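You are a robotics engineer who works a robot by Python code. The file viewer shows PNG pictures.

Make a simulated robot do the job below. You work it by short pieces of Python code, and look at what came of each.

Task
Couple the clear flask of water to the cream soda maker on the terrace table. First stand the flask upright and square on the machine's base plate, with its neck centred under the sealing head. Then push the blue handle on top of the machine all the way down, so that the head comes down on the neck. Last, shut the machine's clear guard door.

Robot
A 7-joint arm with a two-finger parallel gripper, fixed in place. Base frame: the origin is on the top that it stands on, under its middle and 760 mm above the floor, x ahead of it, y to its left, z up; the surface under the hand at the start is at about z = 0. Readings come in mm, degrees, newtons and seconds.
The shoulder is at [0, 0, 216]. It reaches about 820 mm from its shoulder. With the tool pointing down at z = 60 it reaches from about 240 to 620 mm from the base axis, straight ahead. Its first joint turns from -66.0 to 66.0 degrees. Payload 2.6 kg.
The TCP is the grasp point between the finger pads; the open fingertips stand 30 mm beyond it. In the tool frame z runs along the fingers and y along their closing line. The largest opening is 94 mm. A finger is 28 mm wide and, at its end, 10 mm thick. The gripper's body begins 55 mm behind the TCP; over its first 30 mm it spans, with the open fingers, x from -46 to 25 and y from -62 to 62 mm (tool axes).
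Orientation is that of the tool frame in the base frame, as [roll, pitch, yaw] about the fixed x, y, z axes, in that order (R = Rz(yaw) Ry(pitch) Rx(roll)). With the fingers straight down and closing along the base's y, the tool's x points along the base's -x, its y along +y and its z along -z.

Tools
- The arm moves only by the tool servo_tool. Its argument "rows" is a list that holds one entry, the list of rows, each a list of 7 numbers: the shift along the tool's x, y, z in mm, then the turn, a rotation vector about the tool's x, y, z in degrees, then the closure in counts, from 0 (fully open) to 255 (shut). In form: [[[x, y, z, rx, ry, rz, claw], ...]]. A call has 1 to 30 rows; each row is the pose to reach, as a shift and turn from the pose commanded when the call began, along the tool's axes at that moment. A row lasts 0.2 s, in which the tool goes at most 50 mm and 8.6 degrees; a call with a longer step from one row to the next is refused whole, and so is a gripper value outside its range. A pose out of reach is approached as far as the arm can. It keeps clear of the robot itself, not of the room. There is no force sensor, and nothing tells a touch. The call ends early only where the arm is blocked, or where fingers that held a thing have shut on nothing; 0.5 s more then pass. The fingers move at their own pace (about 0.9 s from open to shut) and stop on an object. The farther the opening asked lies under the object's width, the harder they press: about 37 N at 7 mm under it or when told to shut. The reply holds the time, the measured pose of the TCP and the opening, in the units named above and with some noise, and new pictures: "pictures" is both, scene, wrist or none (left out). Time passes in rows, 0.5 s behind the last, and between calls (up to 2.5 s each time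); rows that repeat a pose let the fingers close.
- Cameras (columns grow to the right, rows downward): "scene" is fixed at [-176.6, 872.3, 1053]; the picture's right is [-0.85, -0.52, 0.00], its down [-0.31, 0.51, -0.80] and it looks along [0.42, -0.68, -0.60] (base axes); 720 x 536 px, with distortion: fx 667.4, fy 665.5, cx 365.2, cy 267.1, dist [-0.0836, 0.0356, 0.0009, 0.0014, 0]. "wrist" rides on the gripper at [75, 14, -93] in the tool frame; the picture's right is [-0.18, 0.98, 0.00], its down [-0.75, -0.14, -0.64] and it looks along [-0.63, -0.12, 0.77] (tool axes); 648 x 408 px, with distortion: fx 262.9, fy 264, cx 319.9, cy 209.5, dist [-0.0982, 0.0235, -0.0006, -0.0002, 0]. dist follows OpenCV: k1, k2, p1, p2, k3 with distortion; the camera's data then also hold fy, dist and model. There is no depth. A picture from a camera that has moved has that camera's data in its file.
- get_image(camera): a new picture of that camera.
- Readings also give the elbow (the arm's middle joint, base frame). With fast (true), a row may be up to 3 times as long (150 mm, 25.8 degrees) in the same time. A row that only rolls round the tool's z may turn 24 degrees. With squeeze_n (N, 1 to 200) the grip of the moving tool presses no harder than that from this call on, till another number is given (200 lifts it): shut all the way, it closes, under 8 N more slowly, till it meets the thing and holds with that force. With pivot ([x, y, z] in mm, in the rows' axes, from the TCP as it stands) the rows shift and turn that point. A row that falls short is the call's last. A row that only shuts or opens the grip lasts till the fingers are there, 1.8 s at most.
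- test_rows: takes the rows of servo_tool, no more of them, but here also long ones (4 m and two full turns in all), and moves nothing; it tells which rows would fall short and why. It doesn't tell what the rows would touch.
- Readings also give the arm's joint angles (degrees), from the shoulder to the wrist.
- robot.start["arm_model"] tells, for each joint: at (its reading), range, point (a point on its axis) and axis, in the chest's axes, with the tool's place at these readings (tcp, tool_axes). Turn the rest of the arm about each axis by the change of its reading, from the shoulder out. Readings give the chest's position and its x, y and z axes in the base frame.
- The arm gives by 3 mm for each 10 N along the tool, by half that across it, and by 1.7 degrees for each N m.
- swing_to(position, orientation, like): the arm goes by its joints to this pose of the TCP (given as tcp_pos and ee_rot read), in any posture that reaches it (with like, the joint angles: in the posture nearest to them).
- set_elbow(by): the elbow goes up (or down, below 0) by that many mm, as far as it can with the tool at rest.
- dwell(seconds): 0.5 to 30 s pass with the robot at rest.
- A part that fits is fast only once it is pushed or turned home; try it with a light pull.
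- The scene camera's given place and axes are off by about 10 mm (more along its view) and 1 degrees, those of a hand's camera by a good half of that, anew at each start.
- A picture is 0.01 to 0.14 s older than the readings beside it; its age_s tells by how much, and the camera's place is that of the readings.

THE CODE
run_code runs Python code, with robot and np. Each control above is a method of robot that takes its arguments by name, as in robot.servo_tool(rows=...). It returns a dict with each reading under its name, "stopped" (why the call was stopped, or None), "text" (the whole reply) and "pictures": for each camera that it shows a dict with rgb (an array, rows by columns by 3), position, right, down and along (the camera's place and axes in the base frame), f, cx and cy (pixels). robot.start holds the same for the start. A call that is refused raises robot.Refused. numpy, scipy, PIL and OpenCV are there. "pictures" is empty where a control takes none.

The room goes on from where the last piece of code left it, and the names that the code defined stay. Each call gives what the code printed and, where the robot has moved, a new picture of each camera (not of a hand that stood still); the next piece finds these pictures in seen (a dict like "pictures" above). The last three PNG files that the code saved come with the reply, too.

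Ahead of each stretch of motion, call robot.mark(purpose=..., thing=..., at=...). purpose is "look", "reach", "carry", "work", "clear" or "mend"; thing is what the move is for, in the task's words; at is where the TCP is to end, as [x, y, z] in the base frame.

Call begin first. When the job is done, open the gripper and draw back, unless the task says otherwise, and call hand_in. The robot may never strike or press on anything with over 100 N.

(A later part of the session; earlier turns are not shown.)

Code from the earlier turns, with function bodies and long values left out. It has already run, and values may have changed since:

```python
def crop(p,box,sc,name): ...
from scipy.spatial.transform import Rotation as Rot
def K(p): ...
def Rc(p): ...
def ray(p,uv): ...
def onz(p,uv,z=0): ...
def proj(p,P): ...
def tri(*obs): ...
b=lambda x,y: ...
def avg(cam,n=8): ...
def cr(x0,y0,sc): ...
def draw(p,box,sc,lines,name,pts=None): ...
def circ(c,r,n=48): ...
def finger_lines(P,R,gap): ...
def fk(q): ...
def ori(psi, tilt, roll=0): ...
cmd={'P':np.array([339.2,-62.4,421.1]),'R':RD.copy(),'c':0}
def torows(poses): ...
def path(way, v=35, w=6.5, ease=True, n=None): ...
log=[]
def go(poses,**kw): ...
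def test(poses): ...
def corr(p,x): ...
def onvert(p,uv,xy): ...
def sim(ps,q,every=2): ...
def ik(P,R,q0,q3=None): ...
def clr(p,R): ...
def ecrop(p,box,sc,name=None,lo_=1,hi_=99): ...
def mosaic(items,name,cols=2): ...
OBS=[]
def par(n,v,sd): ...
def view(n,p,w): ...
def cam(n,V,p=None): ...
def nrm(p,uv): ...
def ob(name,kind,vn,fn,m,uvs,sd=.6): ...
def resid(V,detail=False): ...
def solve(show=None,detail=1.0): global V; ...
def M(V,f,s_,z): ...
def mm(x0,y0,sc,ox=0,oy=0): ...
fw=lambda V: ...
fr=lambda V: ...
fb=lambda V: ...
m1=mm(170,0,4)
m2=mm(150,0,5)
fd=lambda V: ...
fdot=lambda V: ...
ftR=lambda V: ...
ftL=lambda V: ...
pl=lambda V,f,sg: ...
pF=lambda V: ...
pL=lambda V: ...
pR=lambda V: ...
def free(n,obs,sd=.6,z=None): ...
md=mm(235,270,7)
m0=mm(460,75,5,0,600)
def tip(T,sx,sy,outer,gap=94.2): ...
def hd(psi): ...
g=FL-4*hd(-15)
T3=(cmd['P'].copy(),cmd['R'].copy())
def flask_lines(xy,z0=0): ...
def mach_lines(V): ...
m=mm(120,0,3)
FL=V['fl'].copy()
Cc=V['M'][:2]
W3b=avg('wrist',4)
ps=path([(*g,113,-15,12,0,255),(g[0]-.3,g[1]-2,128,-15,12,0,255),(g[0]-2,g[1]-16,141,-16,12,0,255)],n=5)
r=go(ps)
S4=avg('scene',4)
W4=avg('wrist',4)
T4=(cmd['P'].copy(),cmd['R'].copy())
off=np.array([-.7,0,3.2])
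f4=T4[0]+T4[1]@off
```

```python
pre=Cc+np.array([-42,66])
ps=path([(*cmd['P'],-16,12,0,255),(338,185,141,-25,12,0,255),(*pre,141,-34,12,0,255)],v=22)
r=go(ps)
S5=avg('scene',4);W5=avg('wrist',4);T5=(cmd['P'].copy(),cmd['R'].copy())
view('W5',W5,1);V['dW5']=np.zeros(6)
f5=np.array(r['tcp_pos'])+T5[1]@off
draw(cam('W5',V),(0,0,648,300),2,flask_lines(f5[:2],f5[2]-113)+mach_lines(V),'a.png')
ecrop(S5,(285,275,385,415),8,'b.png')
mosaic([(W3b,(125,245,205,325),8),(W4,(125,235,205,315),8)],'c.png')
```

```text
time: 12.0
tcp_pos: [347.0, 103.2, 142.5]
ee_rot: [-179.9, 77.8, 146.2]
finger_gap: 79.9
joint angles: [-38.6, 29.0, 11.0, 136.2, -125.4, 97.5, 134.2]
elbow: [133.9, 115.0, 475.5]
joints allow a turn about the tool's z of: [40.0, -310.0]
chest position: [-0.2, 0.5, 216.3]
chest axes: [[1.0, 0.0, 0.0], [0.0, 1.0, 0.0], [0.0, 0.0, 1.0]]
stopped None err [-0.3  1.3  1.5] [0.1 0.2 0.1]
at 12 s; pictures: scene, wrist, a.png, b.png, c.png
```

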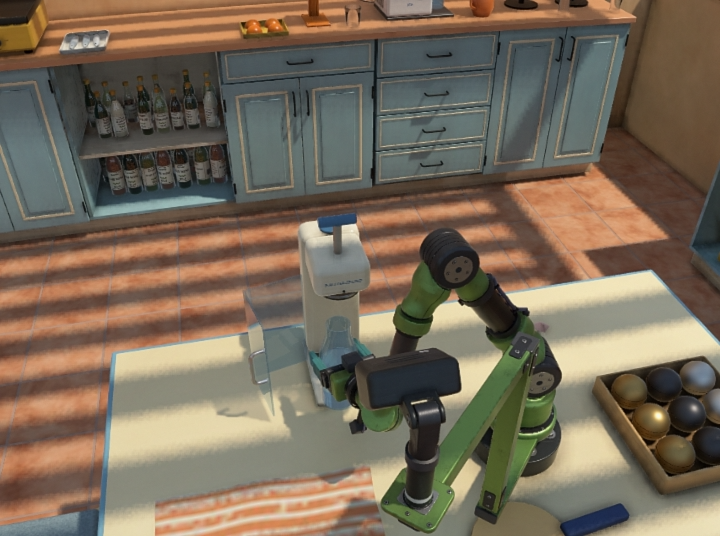

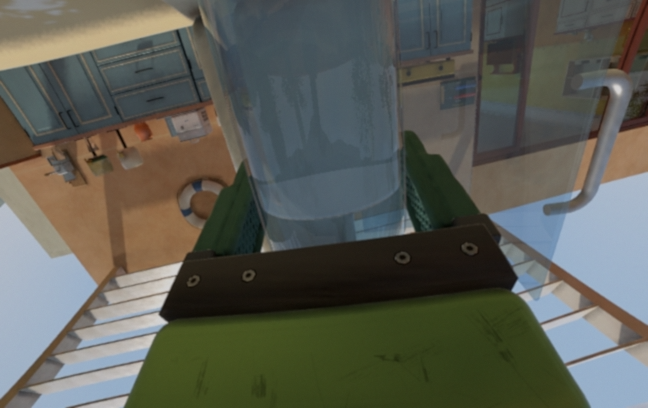

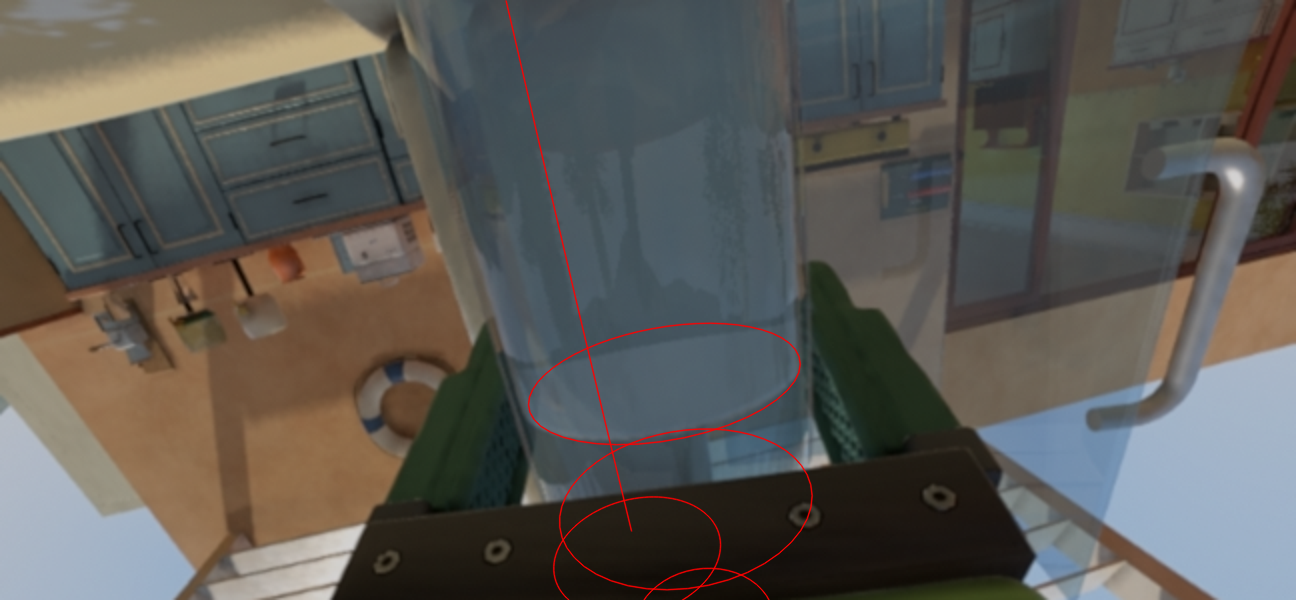

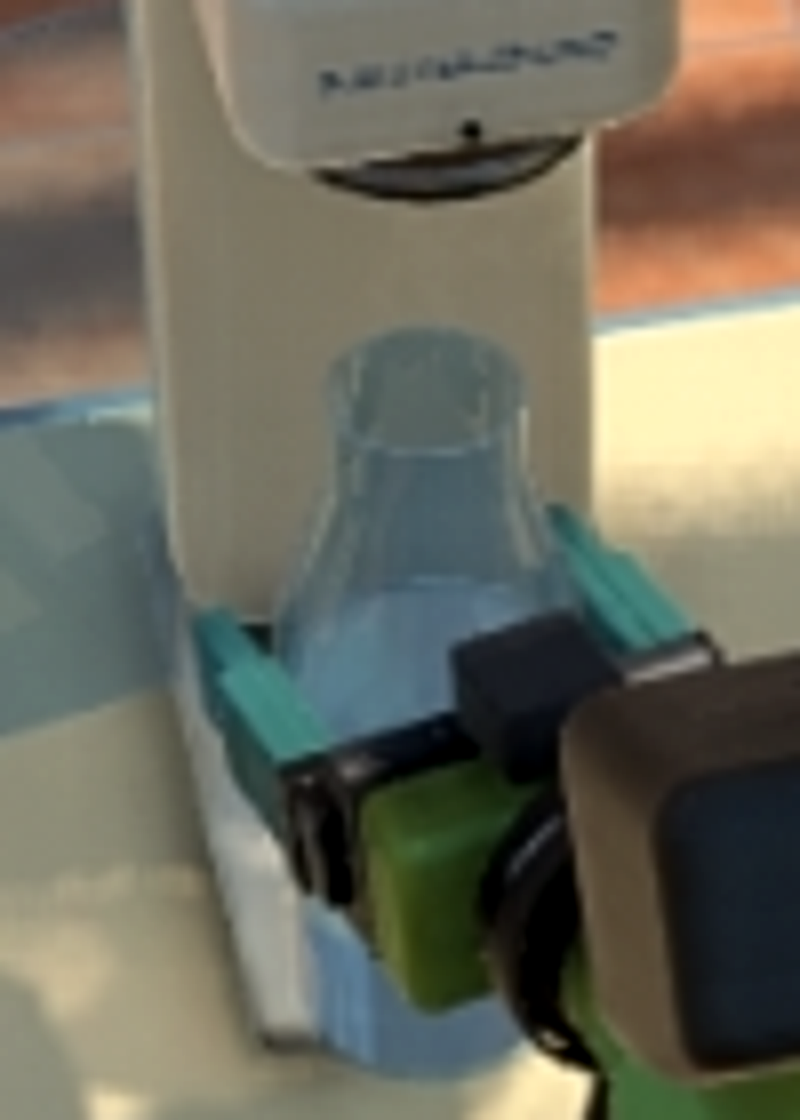

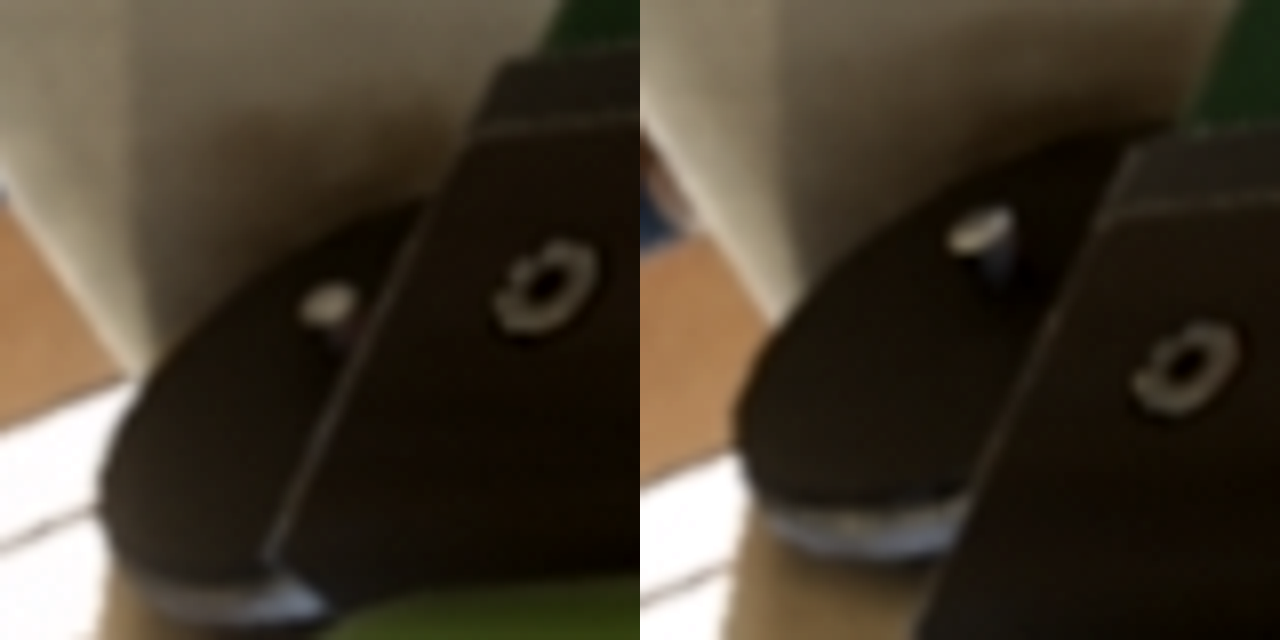

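```python
view('W3b',W3b,1)
m=mm(125,245,8)
ob('noz','pt','W3b',lambda V:M(V,0,0,V['noz'][0]),m,[(330,304)],.5)
ob('disc','cv','W3b',fd,m,[(100,490),(145,375),(250,277),(370,212),(200,585)])
m=mm(125,235,8,640)
ob('noz','pt','W4',lambda V:M(V,0,0,V['noz'][0]),m,[(981,231)],.5)
ob('disc','cv','W4',fd,m,[(735,425),(785,322),(900,222),(1050,146),(850,506)])
def meas(r): return np.array(r['tcp_pos']),Rot.from_euler('xyz',r['ee_rot'],degrees=True).as_matrix()
T5m=meas(log[-1]);T4m=meas(log[-2])
par('f5',[*(T5m[0]+T5m[1]@off)[:2],29.8],np.array([1.2,1.2,1]))
fr5=lambda V:circ([*V['f5'][:2],V['rim'][0]+V['f5'][2]],V['rim'][1])
m=mm(285,275,8)
ob('rim5','cv','S',fr5,m,[(324,395),(430,325),(531,385),(420,458),(360,343),(500,342)],.8)
ob('bot5','cv','S',lambda V:circ([*V['f5'][:2],V['zt'][0]+V['f5'][2]],V['rb'][0]),m,[(425,1080),(340,1058),(500,1062)],1)
m=mm(0,0,2)
ob('h1','pt','W5',lambda V:V['h1'],m,[(311,198)],.8);ob('h2','pt','W5',lambda V:V['h2'],m,[(288,141)],.8)
ob('dFT','pt','W5',lambda V:V['dFT'],mm(0,0,1),[(538,300)],1.5)
ob('hT','pt','W5',lambda V:V['hT'],m,[(1094,419)],1.5);ob('hB','pt','W5',lambda V:V['hB'],m,[(1153,163)],1.5)
solve(show=['cs','cw','M','fl','rb','rim','disc','noz','plate','zt','f5','dFT','dFB','dCT','hT','hB','top','bar'])
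print('flask in tool',T5m[1].T@(np.array([*V['f5'][:2],T5m[0][2]])-T5m[0]))
ecrop(W5,(120,0,440,340),3,'a.png')
draw(cam('S',V,S5),(285,275,385,415),8,[fr5(V),fd(V)]+finger_lines(*T5m,80),'b.png')
```

```text
cs [1.73, -2.97, -10.33, 0.05, -0.26, 0.14] +- [2.6, 3.2, 2.8, 0.1, 0.1, 0.1]
cw [-5.48, 3.43, -14.41, 0.98, 0.1, 0.18] +- [0.6, 0.8, 1.0, 0.1, 0.1, 0.1]
M [389.57, 35.78, 135.06] +- [0.8, 1.0, 0.3]
fl [356.03, 280.21] +- [0.8, 0.8]
zt [0.11] +- [1.3]
rim [199.04, 23.6] +- [0.8, 0.2]
rb [37.14] +- [0.2]
disc [256.2, 41.49, 3.0] +- [0.9, 0.4, 1.0]
noz [244.12] +- [0.9]
plate [70.38, 64.01, 9.5] +- [1.3, 0.4, 1.5]
top [339.18] +- [1.7]
bar [409.07, 35.17] +- [1.8, 1.3]
dFT [436.8, 210.74, 258.22] +- [1.1, 1.0, 1.0]
dFB [438.94, 209.25, 16.42] +- [2.3, 1.8, 3.8]
dCT [537.42, 142.62, 258.5] +- [2.9, 2.3, 1.7]
hT [451.21, 202.27, 188.76] +- [1.6, 1.1, 1.2]
hB [451.08, 201.47, 108.68] +- [1.3, 1.0, 1.1]
f5 [348.76, 101.18, 29.59] +- [0.9, 0.9, 0.9]
cost 48.12436649098382 353
water W0 [-0.6  0.7 -0.2  0.   1.2  0.6]
bot W0 [0.6 0.  1.9]
nozbase W2 [1.1 0.3]
dFT S [0.7 1.8]
dFT W0 [0.4 1.1]
hT S [-1.8  0.6]
hT W1 [-1.2 -0.4]
body W3 [-0.1 -0.1  0.7  1.1  0.2 -0.9]
disc W3b [-0.7  0.4  0.5  0.4  1.1]
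flask in tool [-0.5 -0.7  2.5]
at 12 s; pictures: a.png, b.png
```

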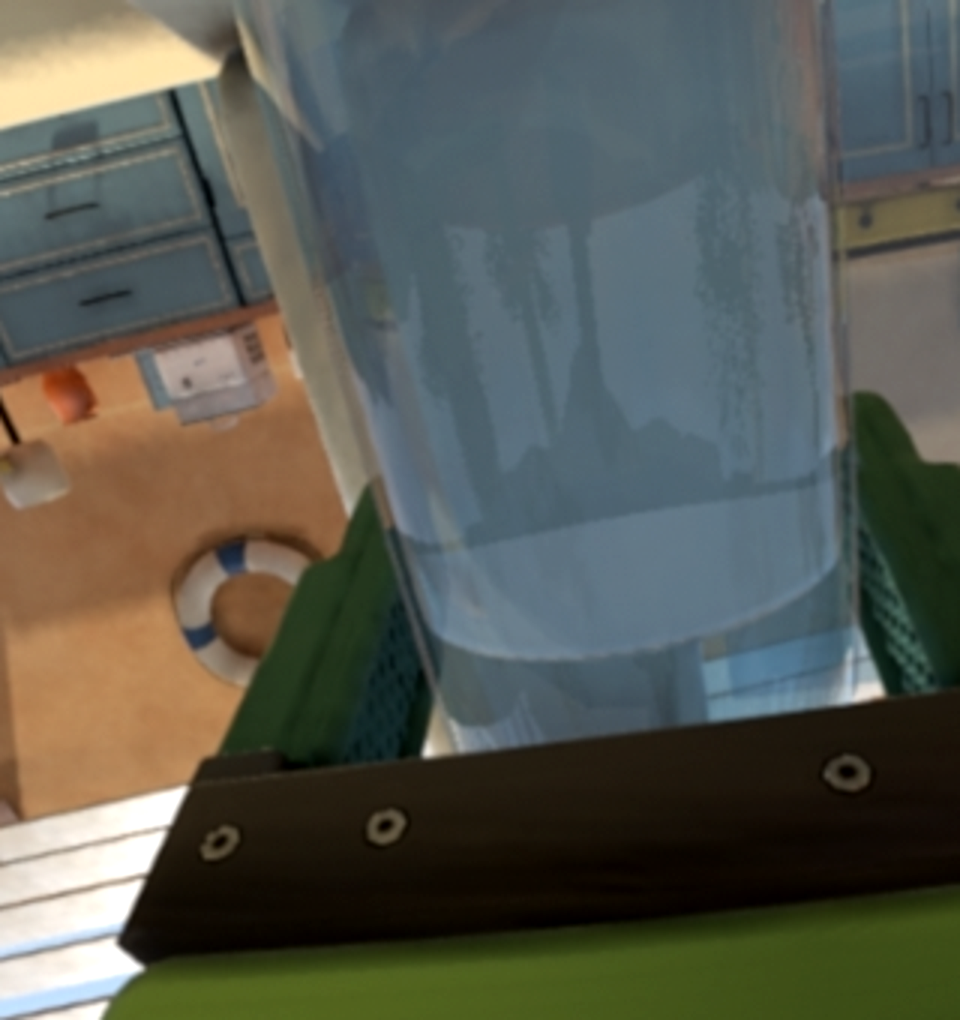

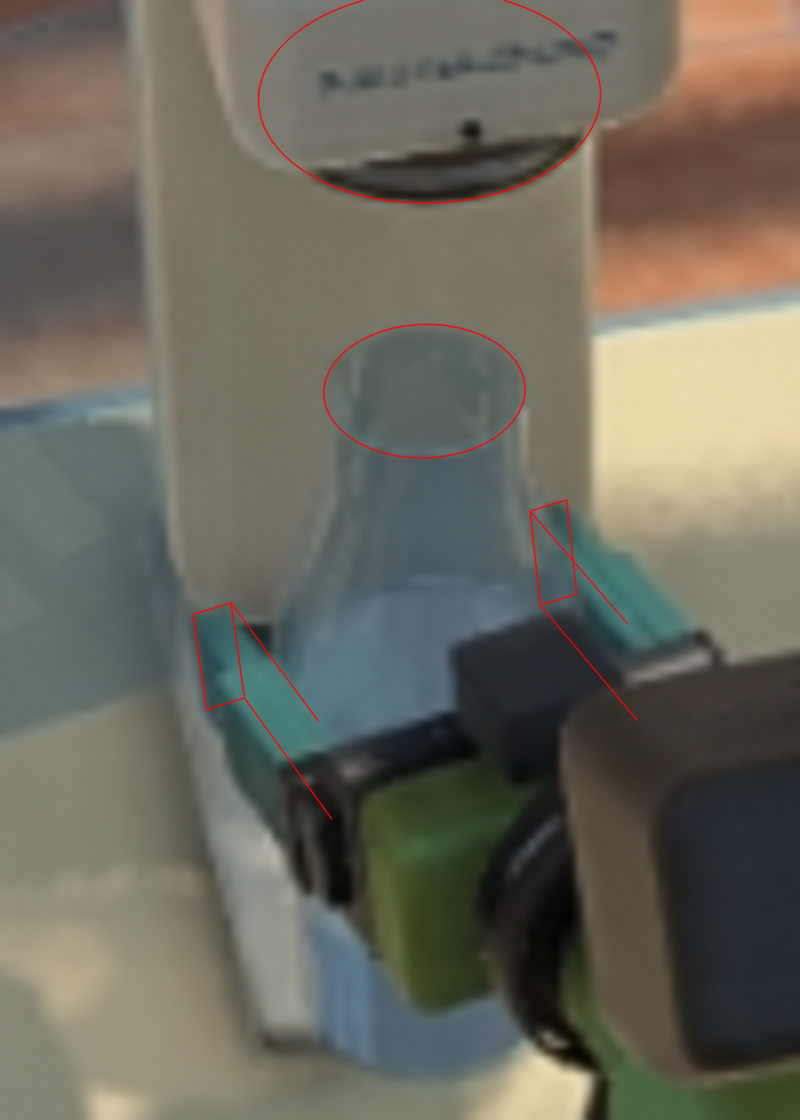

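```python
Cc=V['M'][:2].copy();tg=Cc-3*hd(-39)+0.3*hd(51)
e=np.array([0,1.0])
ps=path([(*cmd['P'],-34,12,0,255),(*(tg-e-20*hd(-52)),138,-38,12,0,255),(*(tg-e),130,-39,12,0,255)],v=18)
r=go(ps)
e=np.array(r['tcp_pos'])-cmd['P']
ps=path([(*cmd['P'],-39,12,0,255),(*(tg-e[:2]),124.0-e[2],-39,11.9,0,255)],n=3)
r=go(ps);print('target',tg)
S6=avg('scene',4);W6=avg('wrist',4);T6=meas(r)
view('W6',W6,1);V['dW6']=np.zeros(6)
draw(cam('S',V,S6),(285,275,385,415),8,flask_lines(Cc,11.5),'a.png')
ecrop(S6,(285,275,385,415),8,'b.png')
```

```text
time: 13.7
tcp_pos: [388.1, 36.8, 129.9]
ee_rot: [179.6, 78.0, 140.7]
finger_gap: 79.9
joint angles: [-29.6, 31.3, 4.9, 135.0, -131.5, 91.3, 138.6]
elbow: [159.4, 94.2, 465.3]
joints allow a turn about the tool's z of: [60.0, -320.0]
chest position: [-0.2, 0.5, 216.3]
chest axes: [[1.0, 0.0, 0.0], [0.0, 1.0, 0.0], [0.0, 0.0, 1.0]]
stopped None err [ 0.7 -0.1 -0.1] [ 0.1 -0.1  0.1]
time: 14.5
tcp_pos: [387.5, 38.8, 127.7]
ee_rot: [-178.7, 78.3, 142.1]
finger_gap: 79.9
joint angles: [-30.1, 32.2, 4.8, 134.8, -131.6, 92.3, 138.6]
elbow: [164.1, 97.4, 461.3]
joints allow a turn about the tool's z of: [60.0, -320.0]
chest position: [-0.2, 0.5, 216.3]
chest axes: [[1.0, 0.0, 0.0001], [0.0, 1.0, 0.0], [-0.0001, 0.0, 1.0]]
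stopped None err [0.8 0.8 3.6] [-0.3  0.  -0.2]
target [387.4  37.9]
at 15 s; pictures: scene, wrist, a.png, b.png
```

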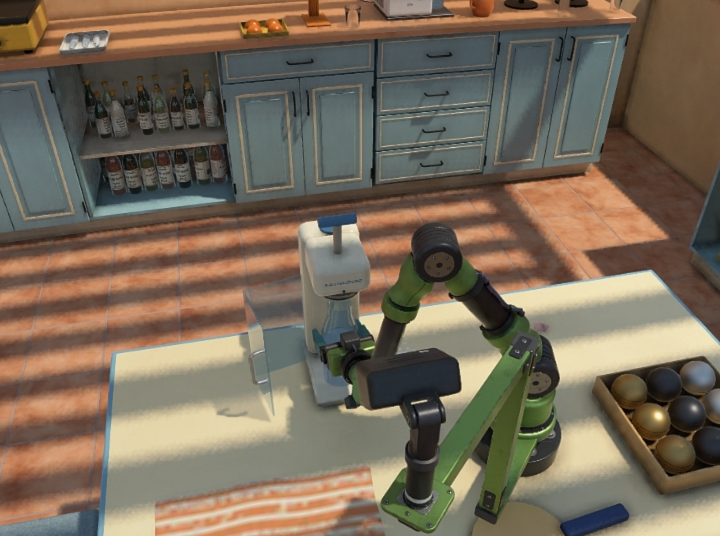

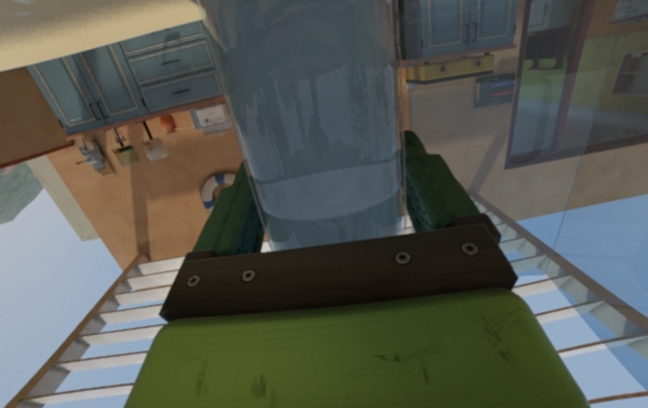

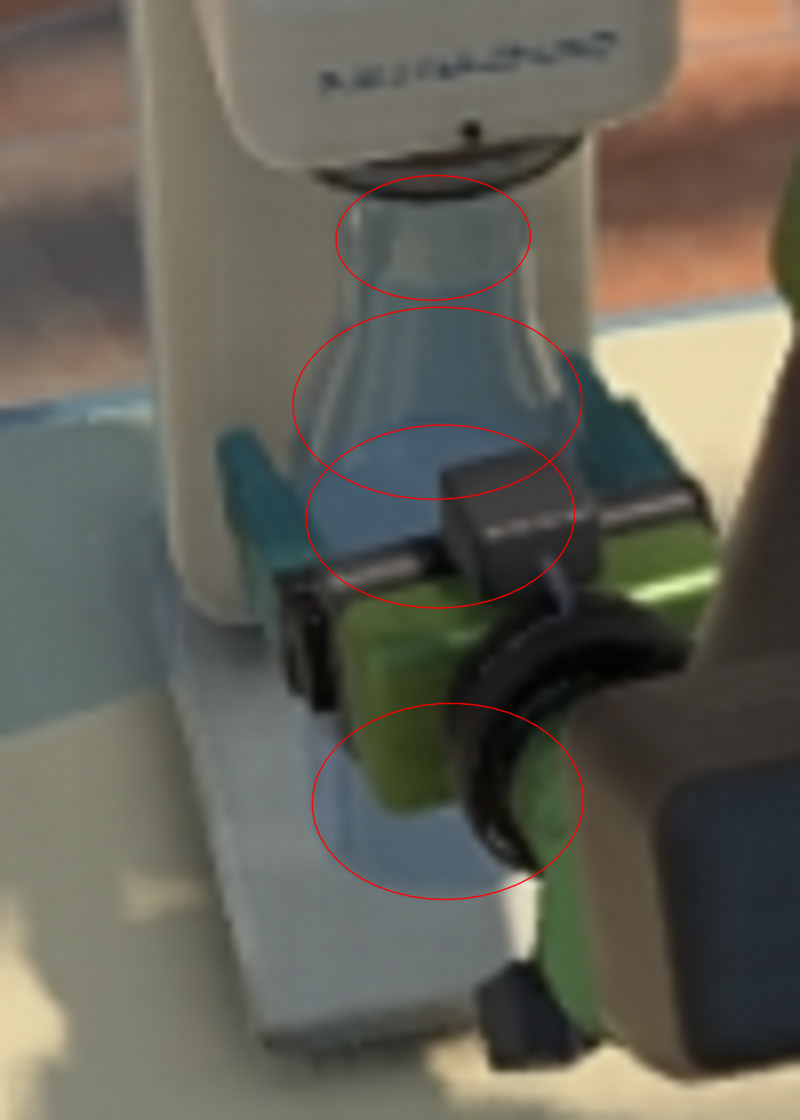

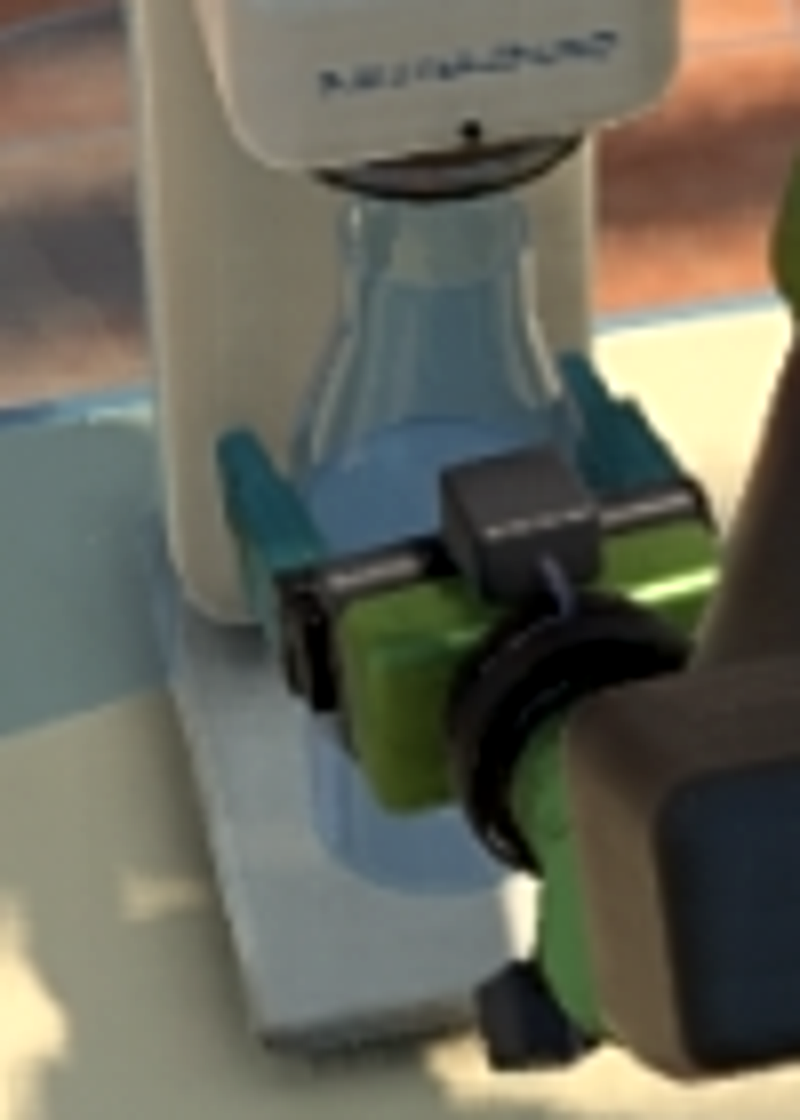

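```python
p0=cmd['P']+[0,0,2.8];R6=cmd['R']
b1=Cc-88*hd(-39);b2=Cc-118*hd(-42)
robot.mark(purpose='clear',thing='clear flask of water',at=[*b2.round(1).tolist(),235])
ps=[(p0,R6,255),(p0,R6,0)]
r=go(ps)
if r['finger_gap']>92:
    ps=path([(*p0,-39,11.9,0,0),(*b1,142,-39,13,0,0),(*b2,235,-43,30,0,0)],v=28)
    r=go(ps)
S7=avg('scene',4);W7=avg('wrist',4);T7=meas(r)
view('W7',W7,1);V['dW7']=np.zeros(6)
draw(cam('W7',V),(150,0,500,280),3,flask_lines(Cc,14)+mach_lines(V),'a.png')
ecrop(W7,(150,0,500,280),3,'b.png')
```

```text
time: 15.4
tcp_pos: [384.7, 38.6, 127.7]
ee_rot: [-179.5, 78.3, 141.5]
finger_gap: 93.7
joint angles: [-30.1, 32.1, 4.8, 135.2, -131.7, 92.2, 139.1]
elbow: [160.5, 95.9, 464.6]
joints allow a turn about the tool's z of: [60.0, -320.0]
chest position: [-0.2, 0.5, 216.3]
chest axes: [[1.0, 0.0, 0.0], [0.0, 1.0, 0.0], [0.0, 0.0, 1.0]]
stopped None err [-2.   0.6  0.8] [-0.2 -0.1  0. ]
time: 17.7
tcp_pos: [301.1, 114.6, 236.3]
ee_rot: [180.0, 59.7, 136.9]
finger_gap: 93.7
joint angles: [-34.7, 3.1, 18.8, 129.4, -90.0, 89.5, 104.2]
elbow: [29.8, 28.8, 525.9]
joints allow a turn about the tool's z of: [60.0, -270.0]
chest position: [-0.2, 0.5, 216.3]
chest axes: [[1.0, 0.0, 0.0], [0.0, 1.0, 0.0], [0.0, 0.0, 1.0]]
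stopped None err [-0.8 -0.1  1.3] [ 0.2  0.2 -0.1]
at 18 s; pictures: scene, wrist, a.png, b.png
```

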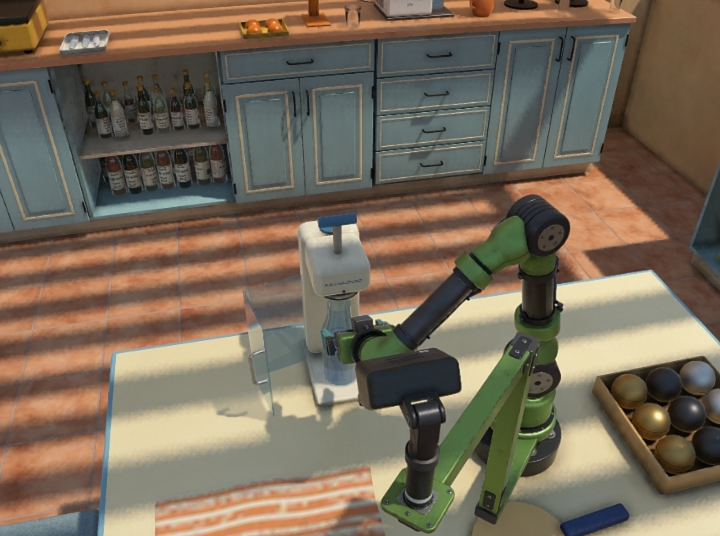

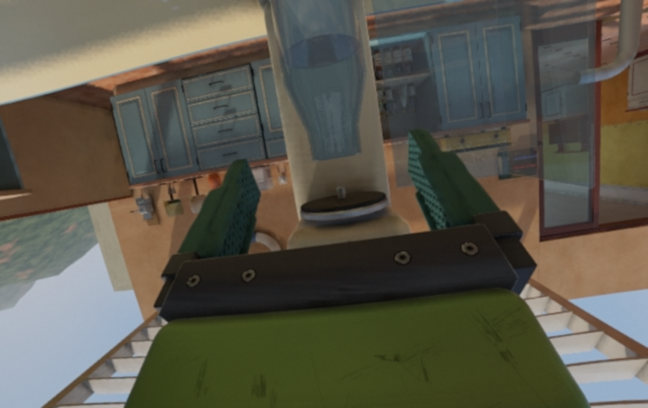

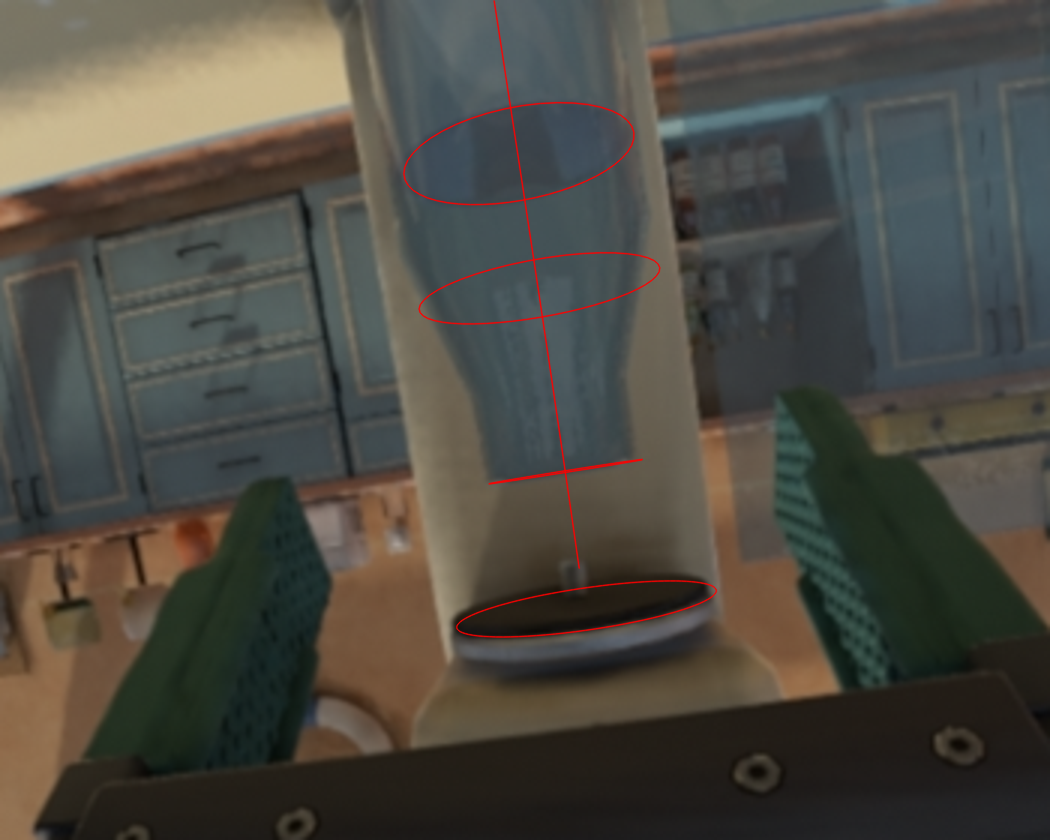

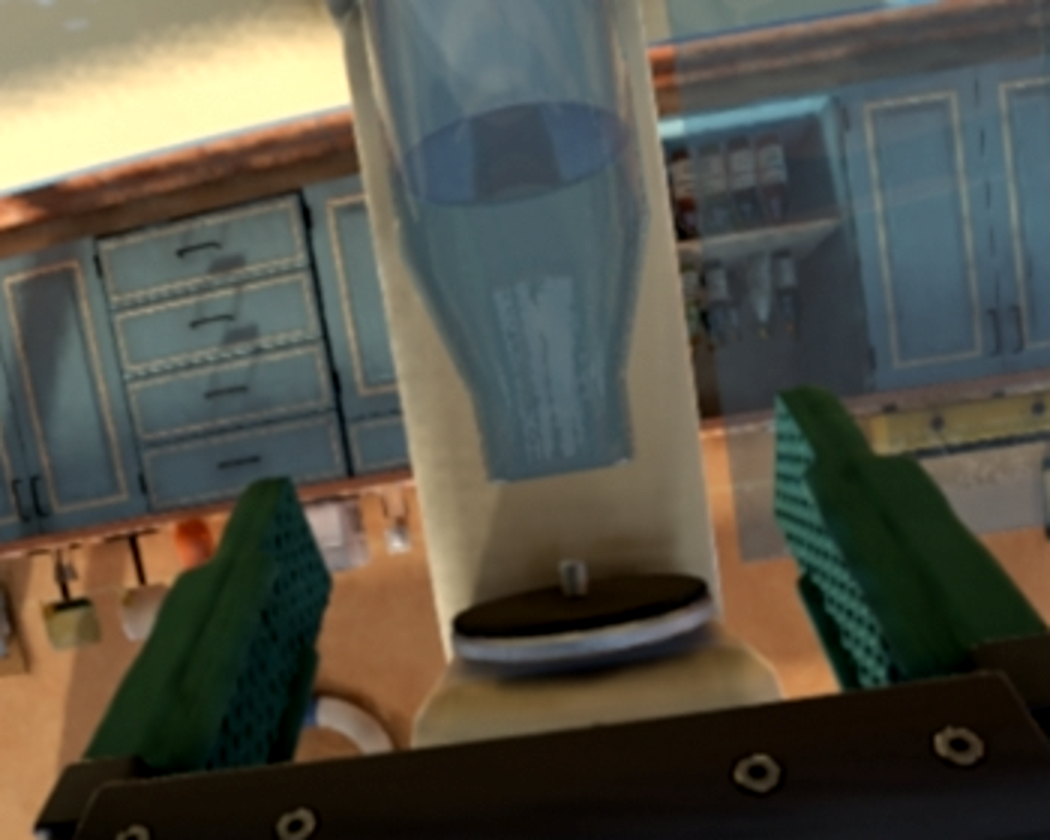

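```python
ecrop(W7,(265,20,405,235),5,'a.png')
ecrop(S7,(305,280,375,405),10,'b.png')
ecrop(W7,(365,0,648,230),4,'c.png')
```

```text
at 18 s; pictures: a.png, b.png, c.png
```

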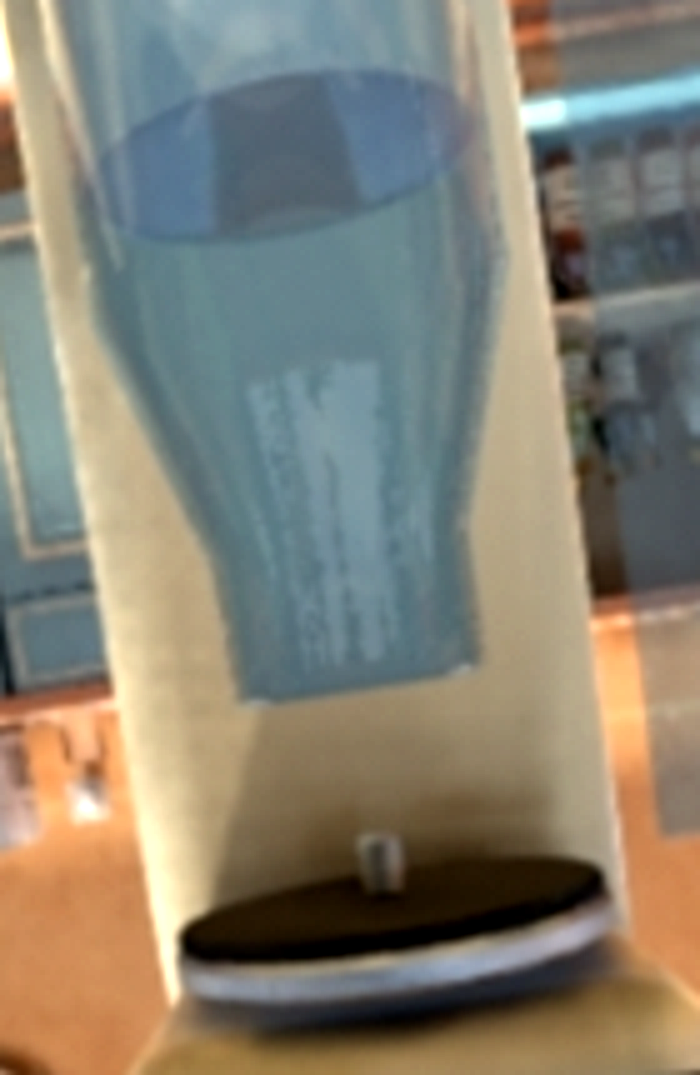

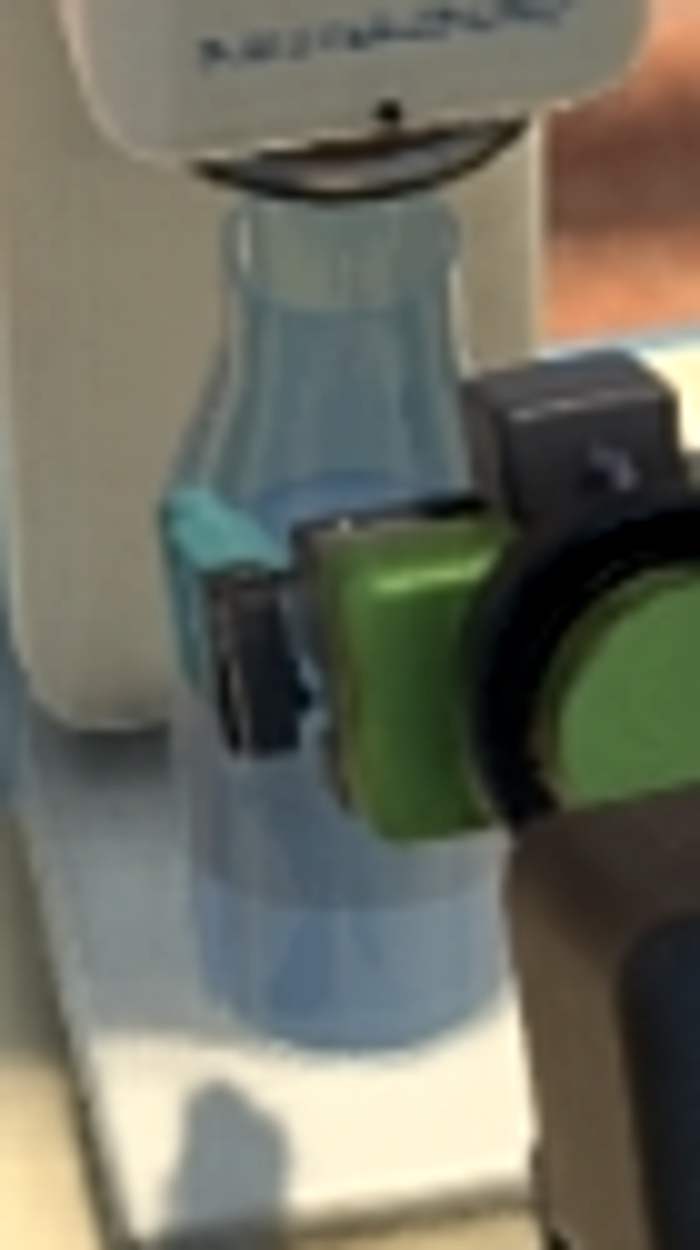

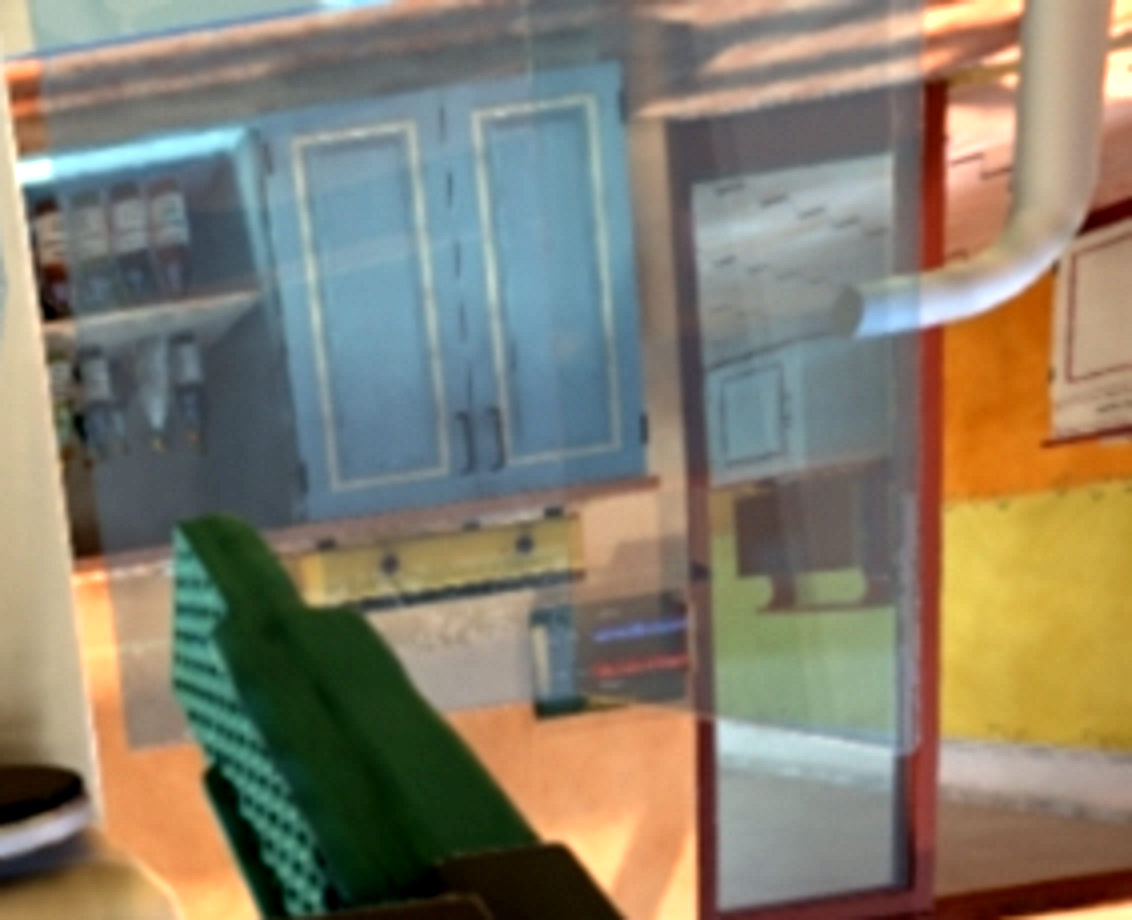

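```python
par('fp',[0,0,14],np.array([20,20,4]))
fpw=lambda V:circ(M(V,*V['fp'][:2],V['fp'][2]+V['water'][0]),V['water'][1]);fpr=lambda V:circ(M(V,*V['fp'][:2],V['fp'][2]+V['rim'][0]),V['rim'][1]);fpb=lambda V:circ(M(V,*V['fp'][:2],V['fp'][2]+V['zt'][0]),V['rb'][0])
m=mm(265,20,5)
ob('pw','cv','W7',fpw,m,[(100,185),(470,125),(340,70),(200,242),(200,95),(370,208)])
ob('prim','pt','W7',lambda V:M(V,*V['fp'][:2],V['fp'][2]+V['rim'][0]),m,[(360,688)])
ob('noz','pt','W7',lambda V:M(V,0,0,V['noz'][0]),m,[(379,838)])
ob('disc','cyl','W7',lambda V:(V['M'][:2],V['disc'][1]),m,[(181,945),(608,880)])
ob('disc','cv','W7',fd,m,[(290,890),(480,859)])
m=mm(150,0,3)
for n,u in [('h1',(239,463)),('h2',(226,393)),('h3',(212,320)),('h4',(199,247))]: ob(n,'pt','W7',(lambda n:lambda V:V[n])(n),m,[u])
m=mm(305,280,10)
ob('prim','cv','S',fpr,m,[(220,245),(462,235),(342,318)],.8)
ob('pb','cv','S',fpb,m,[(360,1057),(260,1035),(470,1020)],1)
ob('pw','cv','S',fpw,m,[(345,472)])
# door: hinge f,s, open angle, L1, L2, top z ; handle: along, out, radius
par('D',[-52,62,79,120,121.5,258.5],20);par('H',[105,30,4.5],10)
def Dp(V,a,b,z,ang=None):
    fh,sh,an=V['D'][:3];an=np.radians(an if ang is None else ang)
    u=np.array([np.cos(an),np.sin(an)]);w=np.array([np.sin(an),-np.cos(an)]);q=np.array([fh,sh])+a*u+b*w
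    return M(V,q[0],q[1],z)
dH=lambda V:Dp(V,0,0,V['D'][5]);dC=lambda V:Dp(V,V['D'][3],0,V['D'][5]);dF=lambda V:Dp(V,V['D'][3],V['D'][4],V['D'][5])
vert=lambda fn:lambda V:[fn(V)*[1,1,0]+[0,0,20],fn(V)]
m7=mm(365,0,4)
ob('dH','pt','W7',dH,m7,[(128,750)],1);ob('dH','pt','W2',dH,m2,[(290,878)],1);ob('dHe','cv','W1',vert(dH),m1,[(376,340),(371,560)],1);ob('dHe','cv','W7',vert(dH),m7,[(40,80)],1)
ob('dC','pt','W7',dC,m7,[(577,695)],1.5);ob('dC','pt','S',dC,md,[(60,145)],1);ob('dC','pt','W2',dC,m2,[(668,797)],1);ob('dCe','cv','S',vert(dC),md,[(146,740)],1);ob('dCe','cv','W1',vert(dC),m1,[(612,384),(630,560)],1)
ob('dF','pt','W7',dF,m7,[(907,752)],1.5);ob('dF','pt','W0',dF,m0,[(530,932)],1);ob('dF','pt','W2',dF,m2,[(738,843)],1);ob('dF','pt','W5',dF,mm(0,0,1),[(538,300)],1.5);ob('dFe','cv','W1',vert(dF),m1,[(715,172)],1)
hb=lambda V,ang=None,z=149:Dp(V,V['D'][3]+V['H'][1],V['H'][0],z,ang)
hc=lambda V:(hb(V)[:2],V['H'][2])
ob('hbar','cyl','W7',hc,m7,[(1022,30),(1015,170),(1110,30),(1097,170)],1)
ob('hbar','cyl','W5',hc,mm(0,0,2),[(1203,250),(1240,250),(1174,350),(1207,350)],1)
ob('hbar','cv','W1',lambda V:[hb(V,z=100),hb(V,z=200)],m1,[(806,440)],1);ob('hbar','cv','S',lambda V:[hb(V,z=100),hb(V,z=200)],md,[(117,700)],1)
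ob('hleg','pt','W7',lambda V:Dp(V,V['D'][3],V['H'][0],V['hT'][2]),m7,[(845,311)],1.5);ob('hleg','pt','W5',lambda V:Dp(V,V['D'][3],V['H'][0],V['hT'][2]),mm(0,0,2),[(1094,419)],1.5)
solve(show=['cs','cw','M','fp','rim','disc','noz','top','bar','D','H','hT','hB','dW7'],detail=1.3)
print(hb(V),hb(V,0),dH(V))
```

```text
cs [0.7, -4.28, -11.52, 0.11, -0.31, 0.18] +- [2.5, 3.0, 2.7, 0.1, 0.1, 0.1]
cw [-5.15, 4.0, -15.22, 0.83, 0.17, 0.11] +- [0.6, 0.8, 0.9, 0.1, 0.1, 0.1]
M [389.68, 34.99, 134.96] +- [0.7, 0.9, 0.3]
rim [199.33, 23.67] +- [0.8, 0.2]
disc [255.36, 41.5, 3.0] +- [0.8, 0.3, 1.0]
noz [243.39] +- [0.8]
top [338.66] +- [1.6]
bar [408.71, 35.23] +- [1.8, 1.3]
hT [450.56, 202.51, 187.92] +- [1.6, 1.0, 0.9]
hB [450.59, 202.02, 108.5] +- [1.3, 0.9, 1.0]
dW7 [0.98, 0.86, -0.2, 0.05, 0.01, -0.03] +- [0.6, 0.6, 0.5, 0.1, 0.1, 0.1]
fp [0.76, 0.4, 14.93] +- [1.5, 0.5, 0.9]
D [-50.41, 63.4, 79.13, 119.05, 121.42, 257.73] +- [2.4, 0.9, 0.6, 1.0, 2.0, 0.8]
H [105.95, 26.62, 3.8] +- [2.0, 0.7, 0.2]
cost 63.4178904162675 445
bot W0 [ 0.4 -0.2  1.9]
dFT S [0.7 1.8]
hT S [-1.7  1. ]
disc W3b [-0.7  0.4  0.5  0.4  1.4]
pw W7 [ 1.6  0.4 -0.1 -0.5 -0.5  0.5]
dF W7 [1.3 0.6]
[464.3 224.2 149. ] [292.3  72.3 149. ] [470.2  44.1 257.7]
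at 18 s; pictures: none, as the robot has not moved
```

```python
Cc=V['M'][:2].copy()
robot.mark(purpose='reach',thing='blue handle on top of the machine',at=[*Cc.round(1).tolist(),460])
ps=path([(*cmd['P'],-43,30,0,0),(*M(V,122,0,385),-45,58,0,200),(*M(V,70,0,470),-45,80,0,255),(*M(V,0,0,460),-45,90,0,255)],v=32,w=6)
q=sim(ps,log[-1]['joint angles'],4)
t=test(ps)
if 'every row' in t['text']:
    r=go(ps)
    S8=avg('scene',4);W8=avg('wrist',4);T8=meas(r)
    view('W8',W8,1);V['dW8']=np.zeros(6)
    barL=[[M(V,0,35,z),M(V,0,-35,z)] for z in (408.7,)]
    draw(cam('W8',V),(150,0,500,280),3,barL+finger_lines(*T8,r['finger_gap']),'a.png')
    draw(cam('S',V,S8),(290,160,390,310),7,barL+finger_lines(*T8,r['finger_gap']),'b.png')
```

```text
0 [301.9 116.  247.1] [-34.   1.  18. 128. -88.  89. 100.] 0.0 el [ 22.  26. 525.] wr [178. 232. 353.]
4 [303.  121.3 362.2] [-31.  -7.  11. 103. -67. 100.  60.] 0.0 el [-14.  -2. 527.] wr [218. 206. 522.]
8 [330.   94.8 464.6] [-22.   3.   2.  67. -62. 133.  16.] 0.0 el [ 39.  16. 524.] wr [296. 129. 659.]
12 [389.7  35.  460. ] [ -8.  18.  -5.  46. -64. 155. -17.] 0.0 el [122.  15. 502.] wr [390.  35. 660.]
13 every row is in reach
time: 20.8
tcp_pos: [388.4, 33.7, 459.0]
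ee_rot: [180.0, 0.1, 135.0]
finger_gap: 0.1
joint angles: [-7.9, 18.0, -4.7, 47.1, -63.6, 153.7, -15.9]
elbow: [120.7, 15.6, 503.0]
joints allow a turn about the tool's z of: [210.0, -160.0]
chest position: [-0.2, 0.5, 216.3]
chest axes: [[1.0, 0.0, 0.0], [0.0, 1.0, 0.0], [0.0, 0.0, 1.0]]
stopped None err [-1.3 -1.3 -1. ] [-0.1 -0.1  0. ]
at 21 s; pictures: scene, wrist, a.png, b.png
```

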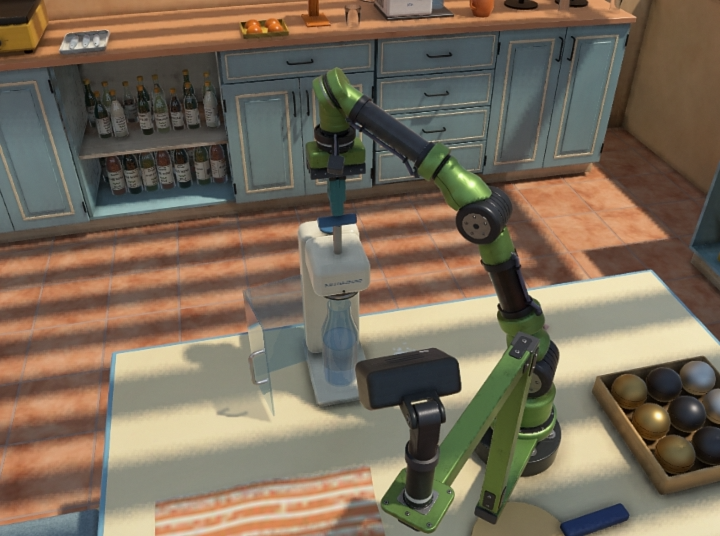

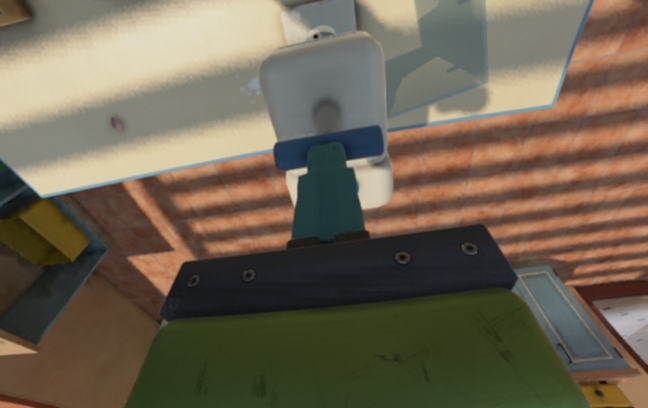

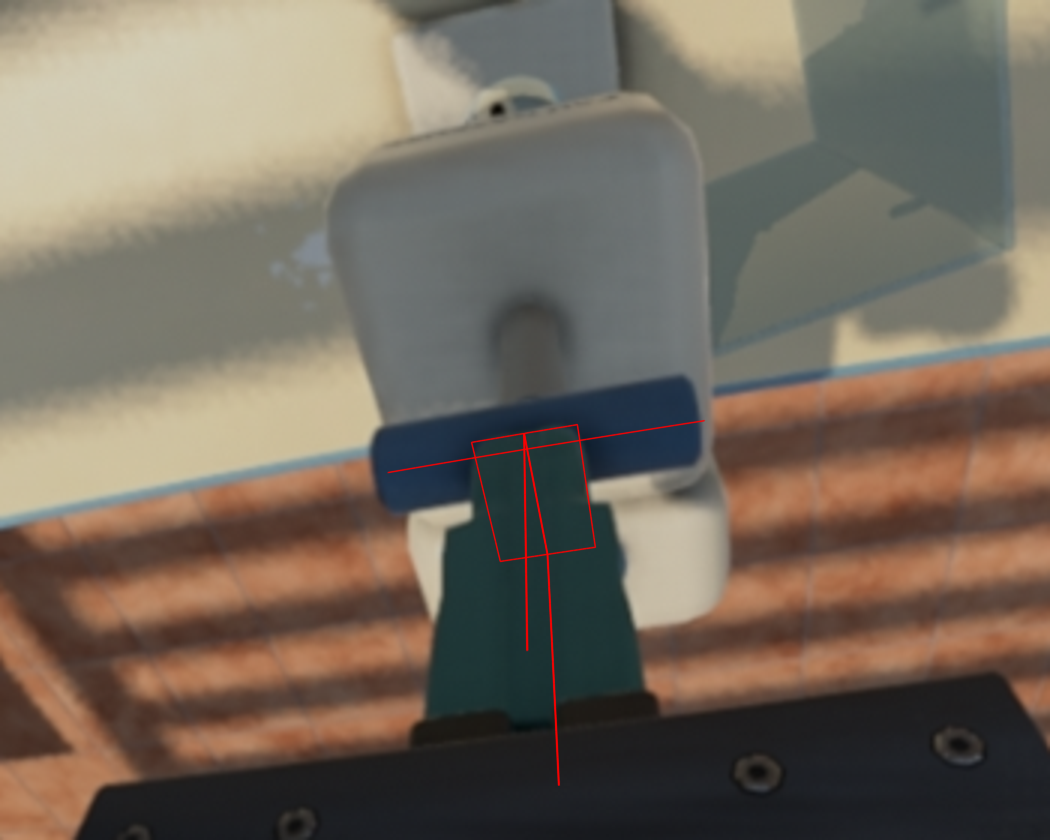

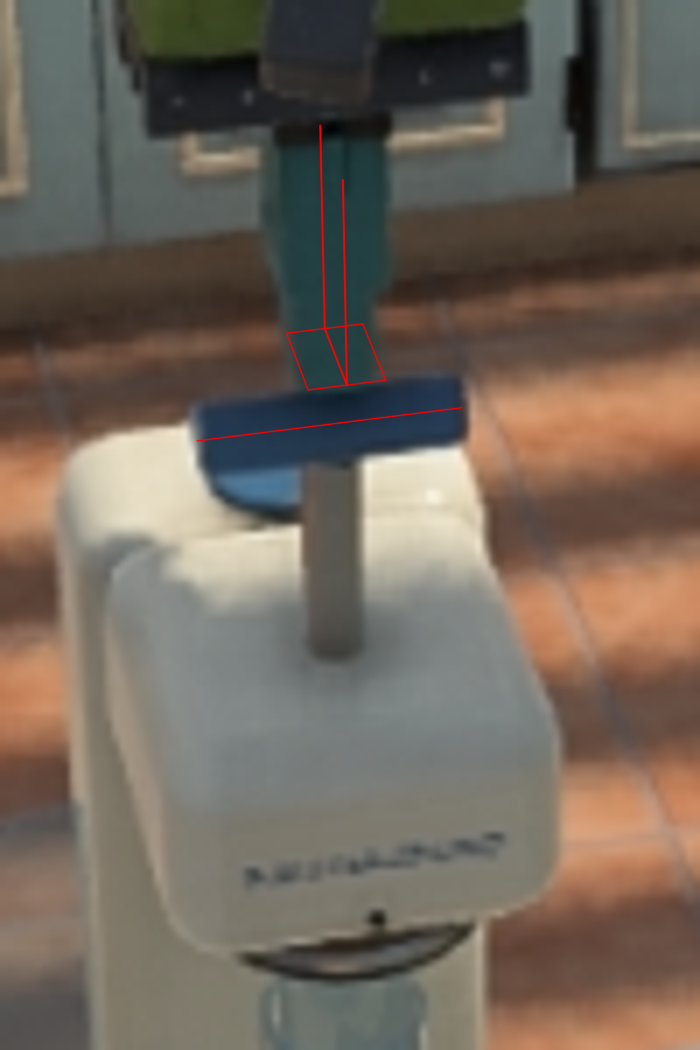

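```python
robot.mark(purpose='work',thing='blue handle on top of the machine',at=[*Cc.round(1).tolist(),406])
xy=Cc+[.5,.5]
ps=[(np.array([*xy,z]),ori(-45,90),255) for z in (454,446,437,428,419,412,406,402,399)]
r=go(ps)
S9=avg('scene',4);W9=avg('wrist',4);T9=meas(r)
draw(cam('S',V,S9),(290,190,390,340),7,[circ(M(V,0,0,214.3),41.5)],'a.png')
ecrop(S9,(290,190,390,400),5,'b.png')
```

```text
time: 22.7
tcp_pos: [389.5, 35.4, 408.9]
ee_rot: [179.2, 0.3, 135.0]
finger_gap: 0.1
joint angles: [-7.8, 12.1, -3.6, 65.0, -44.5, 127.8, 3.9]
elbow: [93.7, 13.1, 509.3]
joints allow a turn about the tool's z of: [170.0, -180.0]
chest position: [-0.2, 0.5, 216.3]
chest axes: [[1.0, 0.0, 0.0002], [0.0, 1.0, 0.0], [-0.0002, 0.0, 1.0]]
stopped None err [-0.7 -0.1  9.9] [ 0.4 -0.8  0. ]
at 23 s; pictures: scene, wrist, a.png, b.png
```

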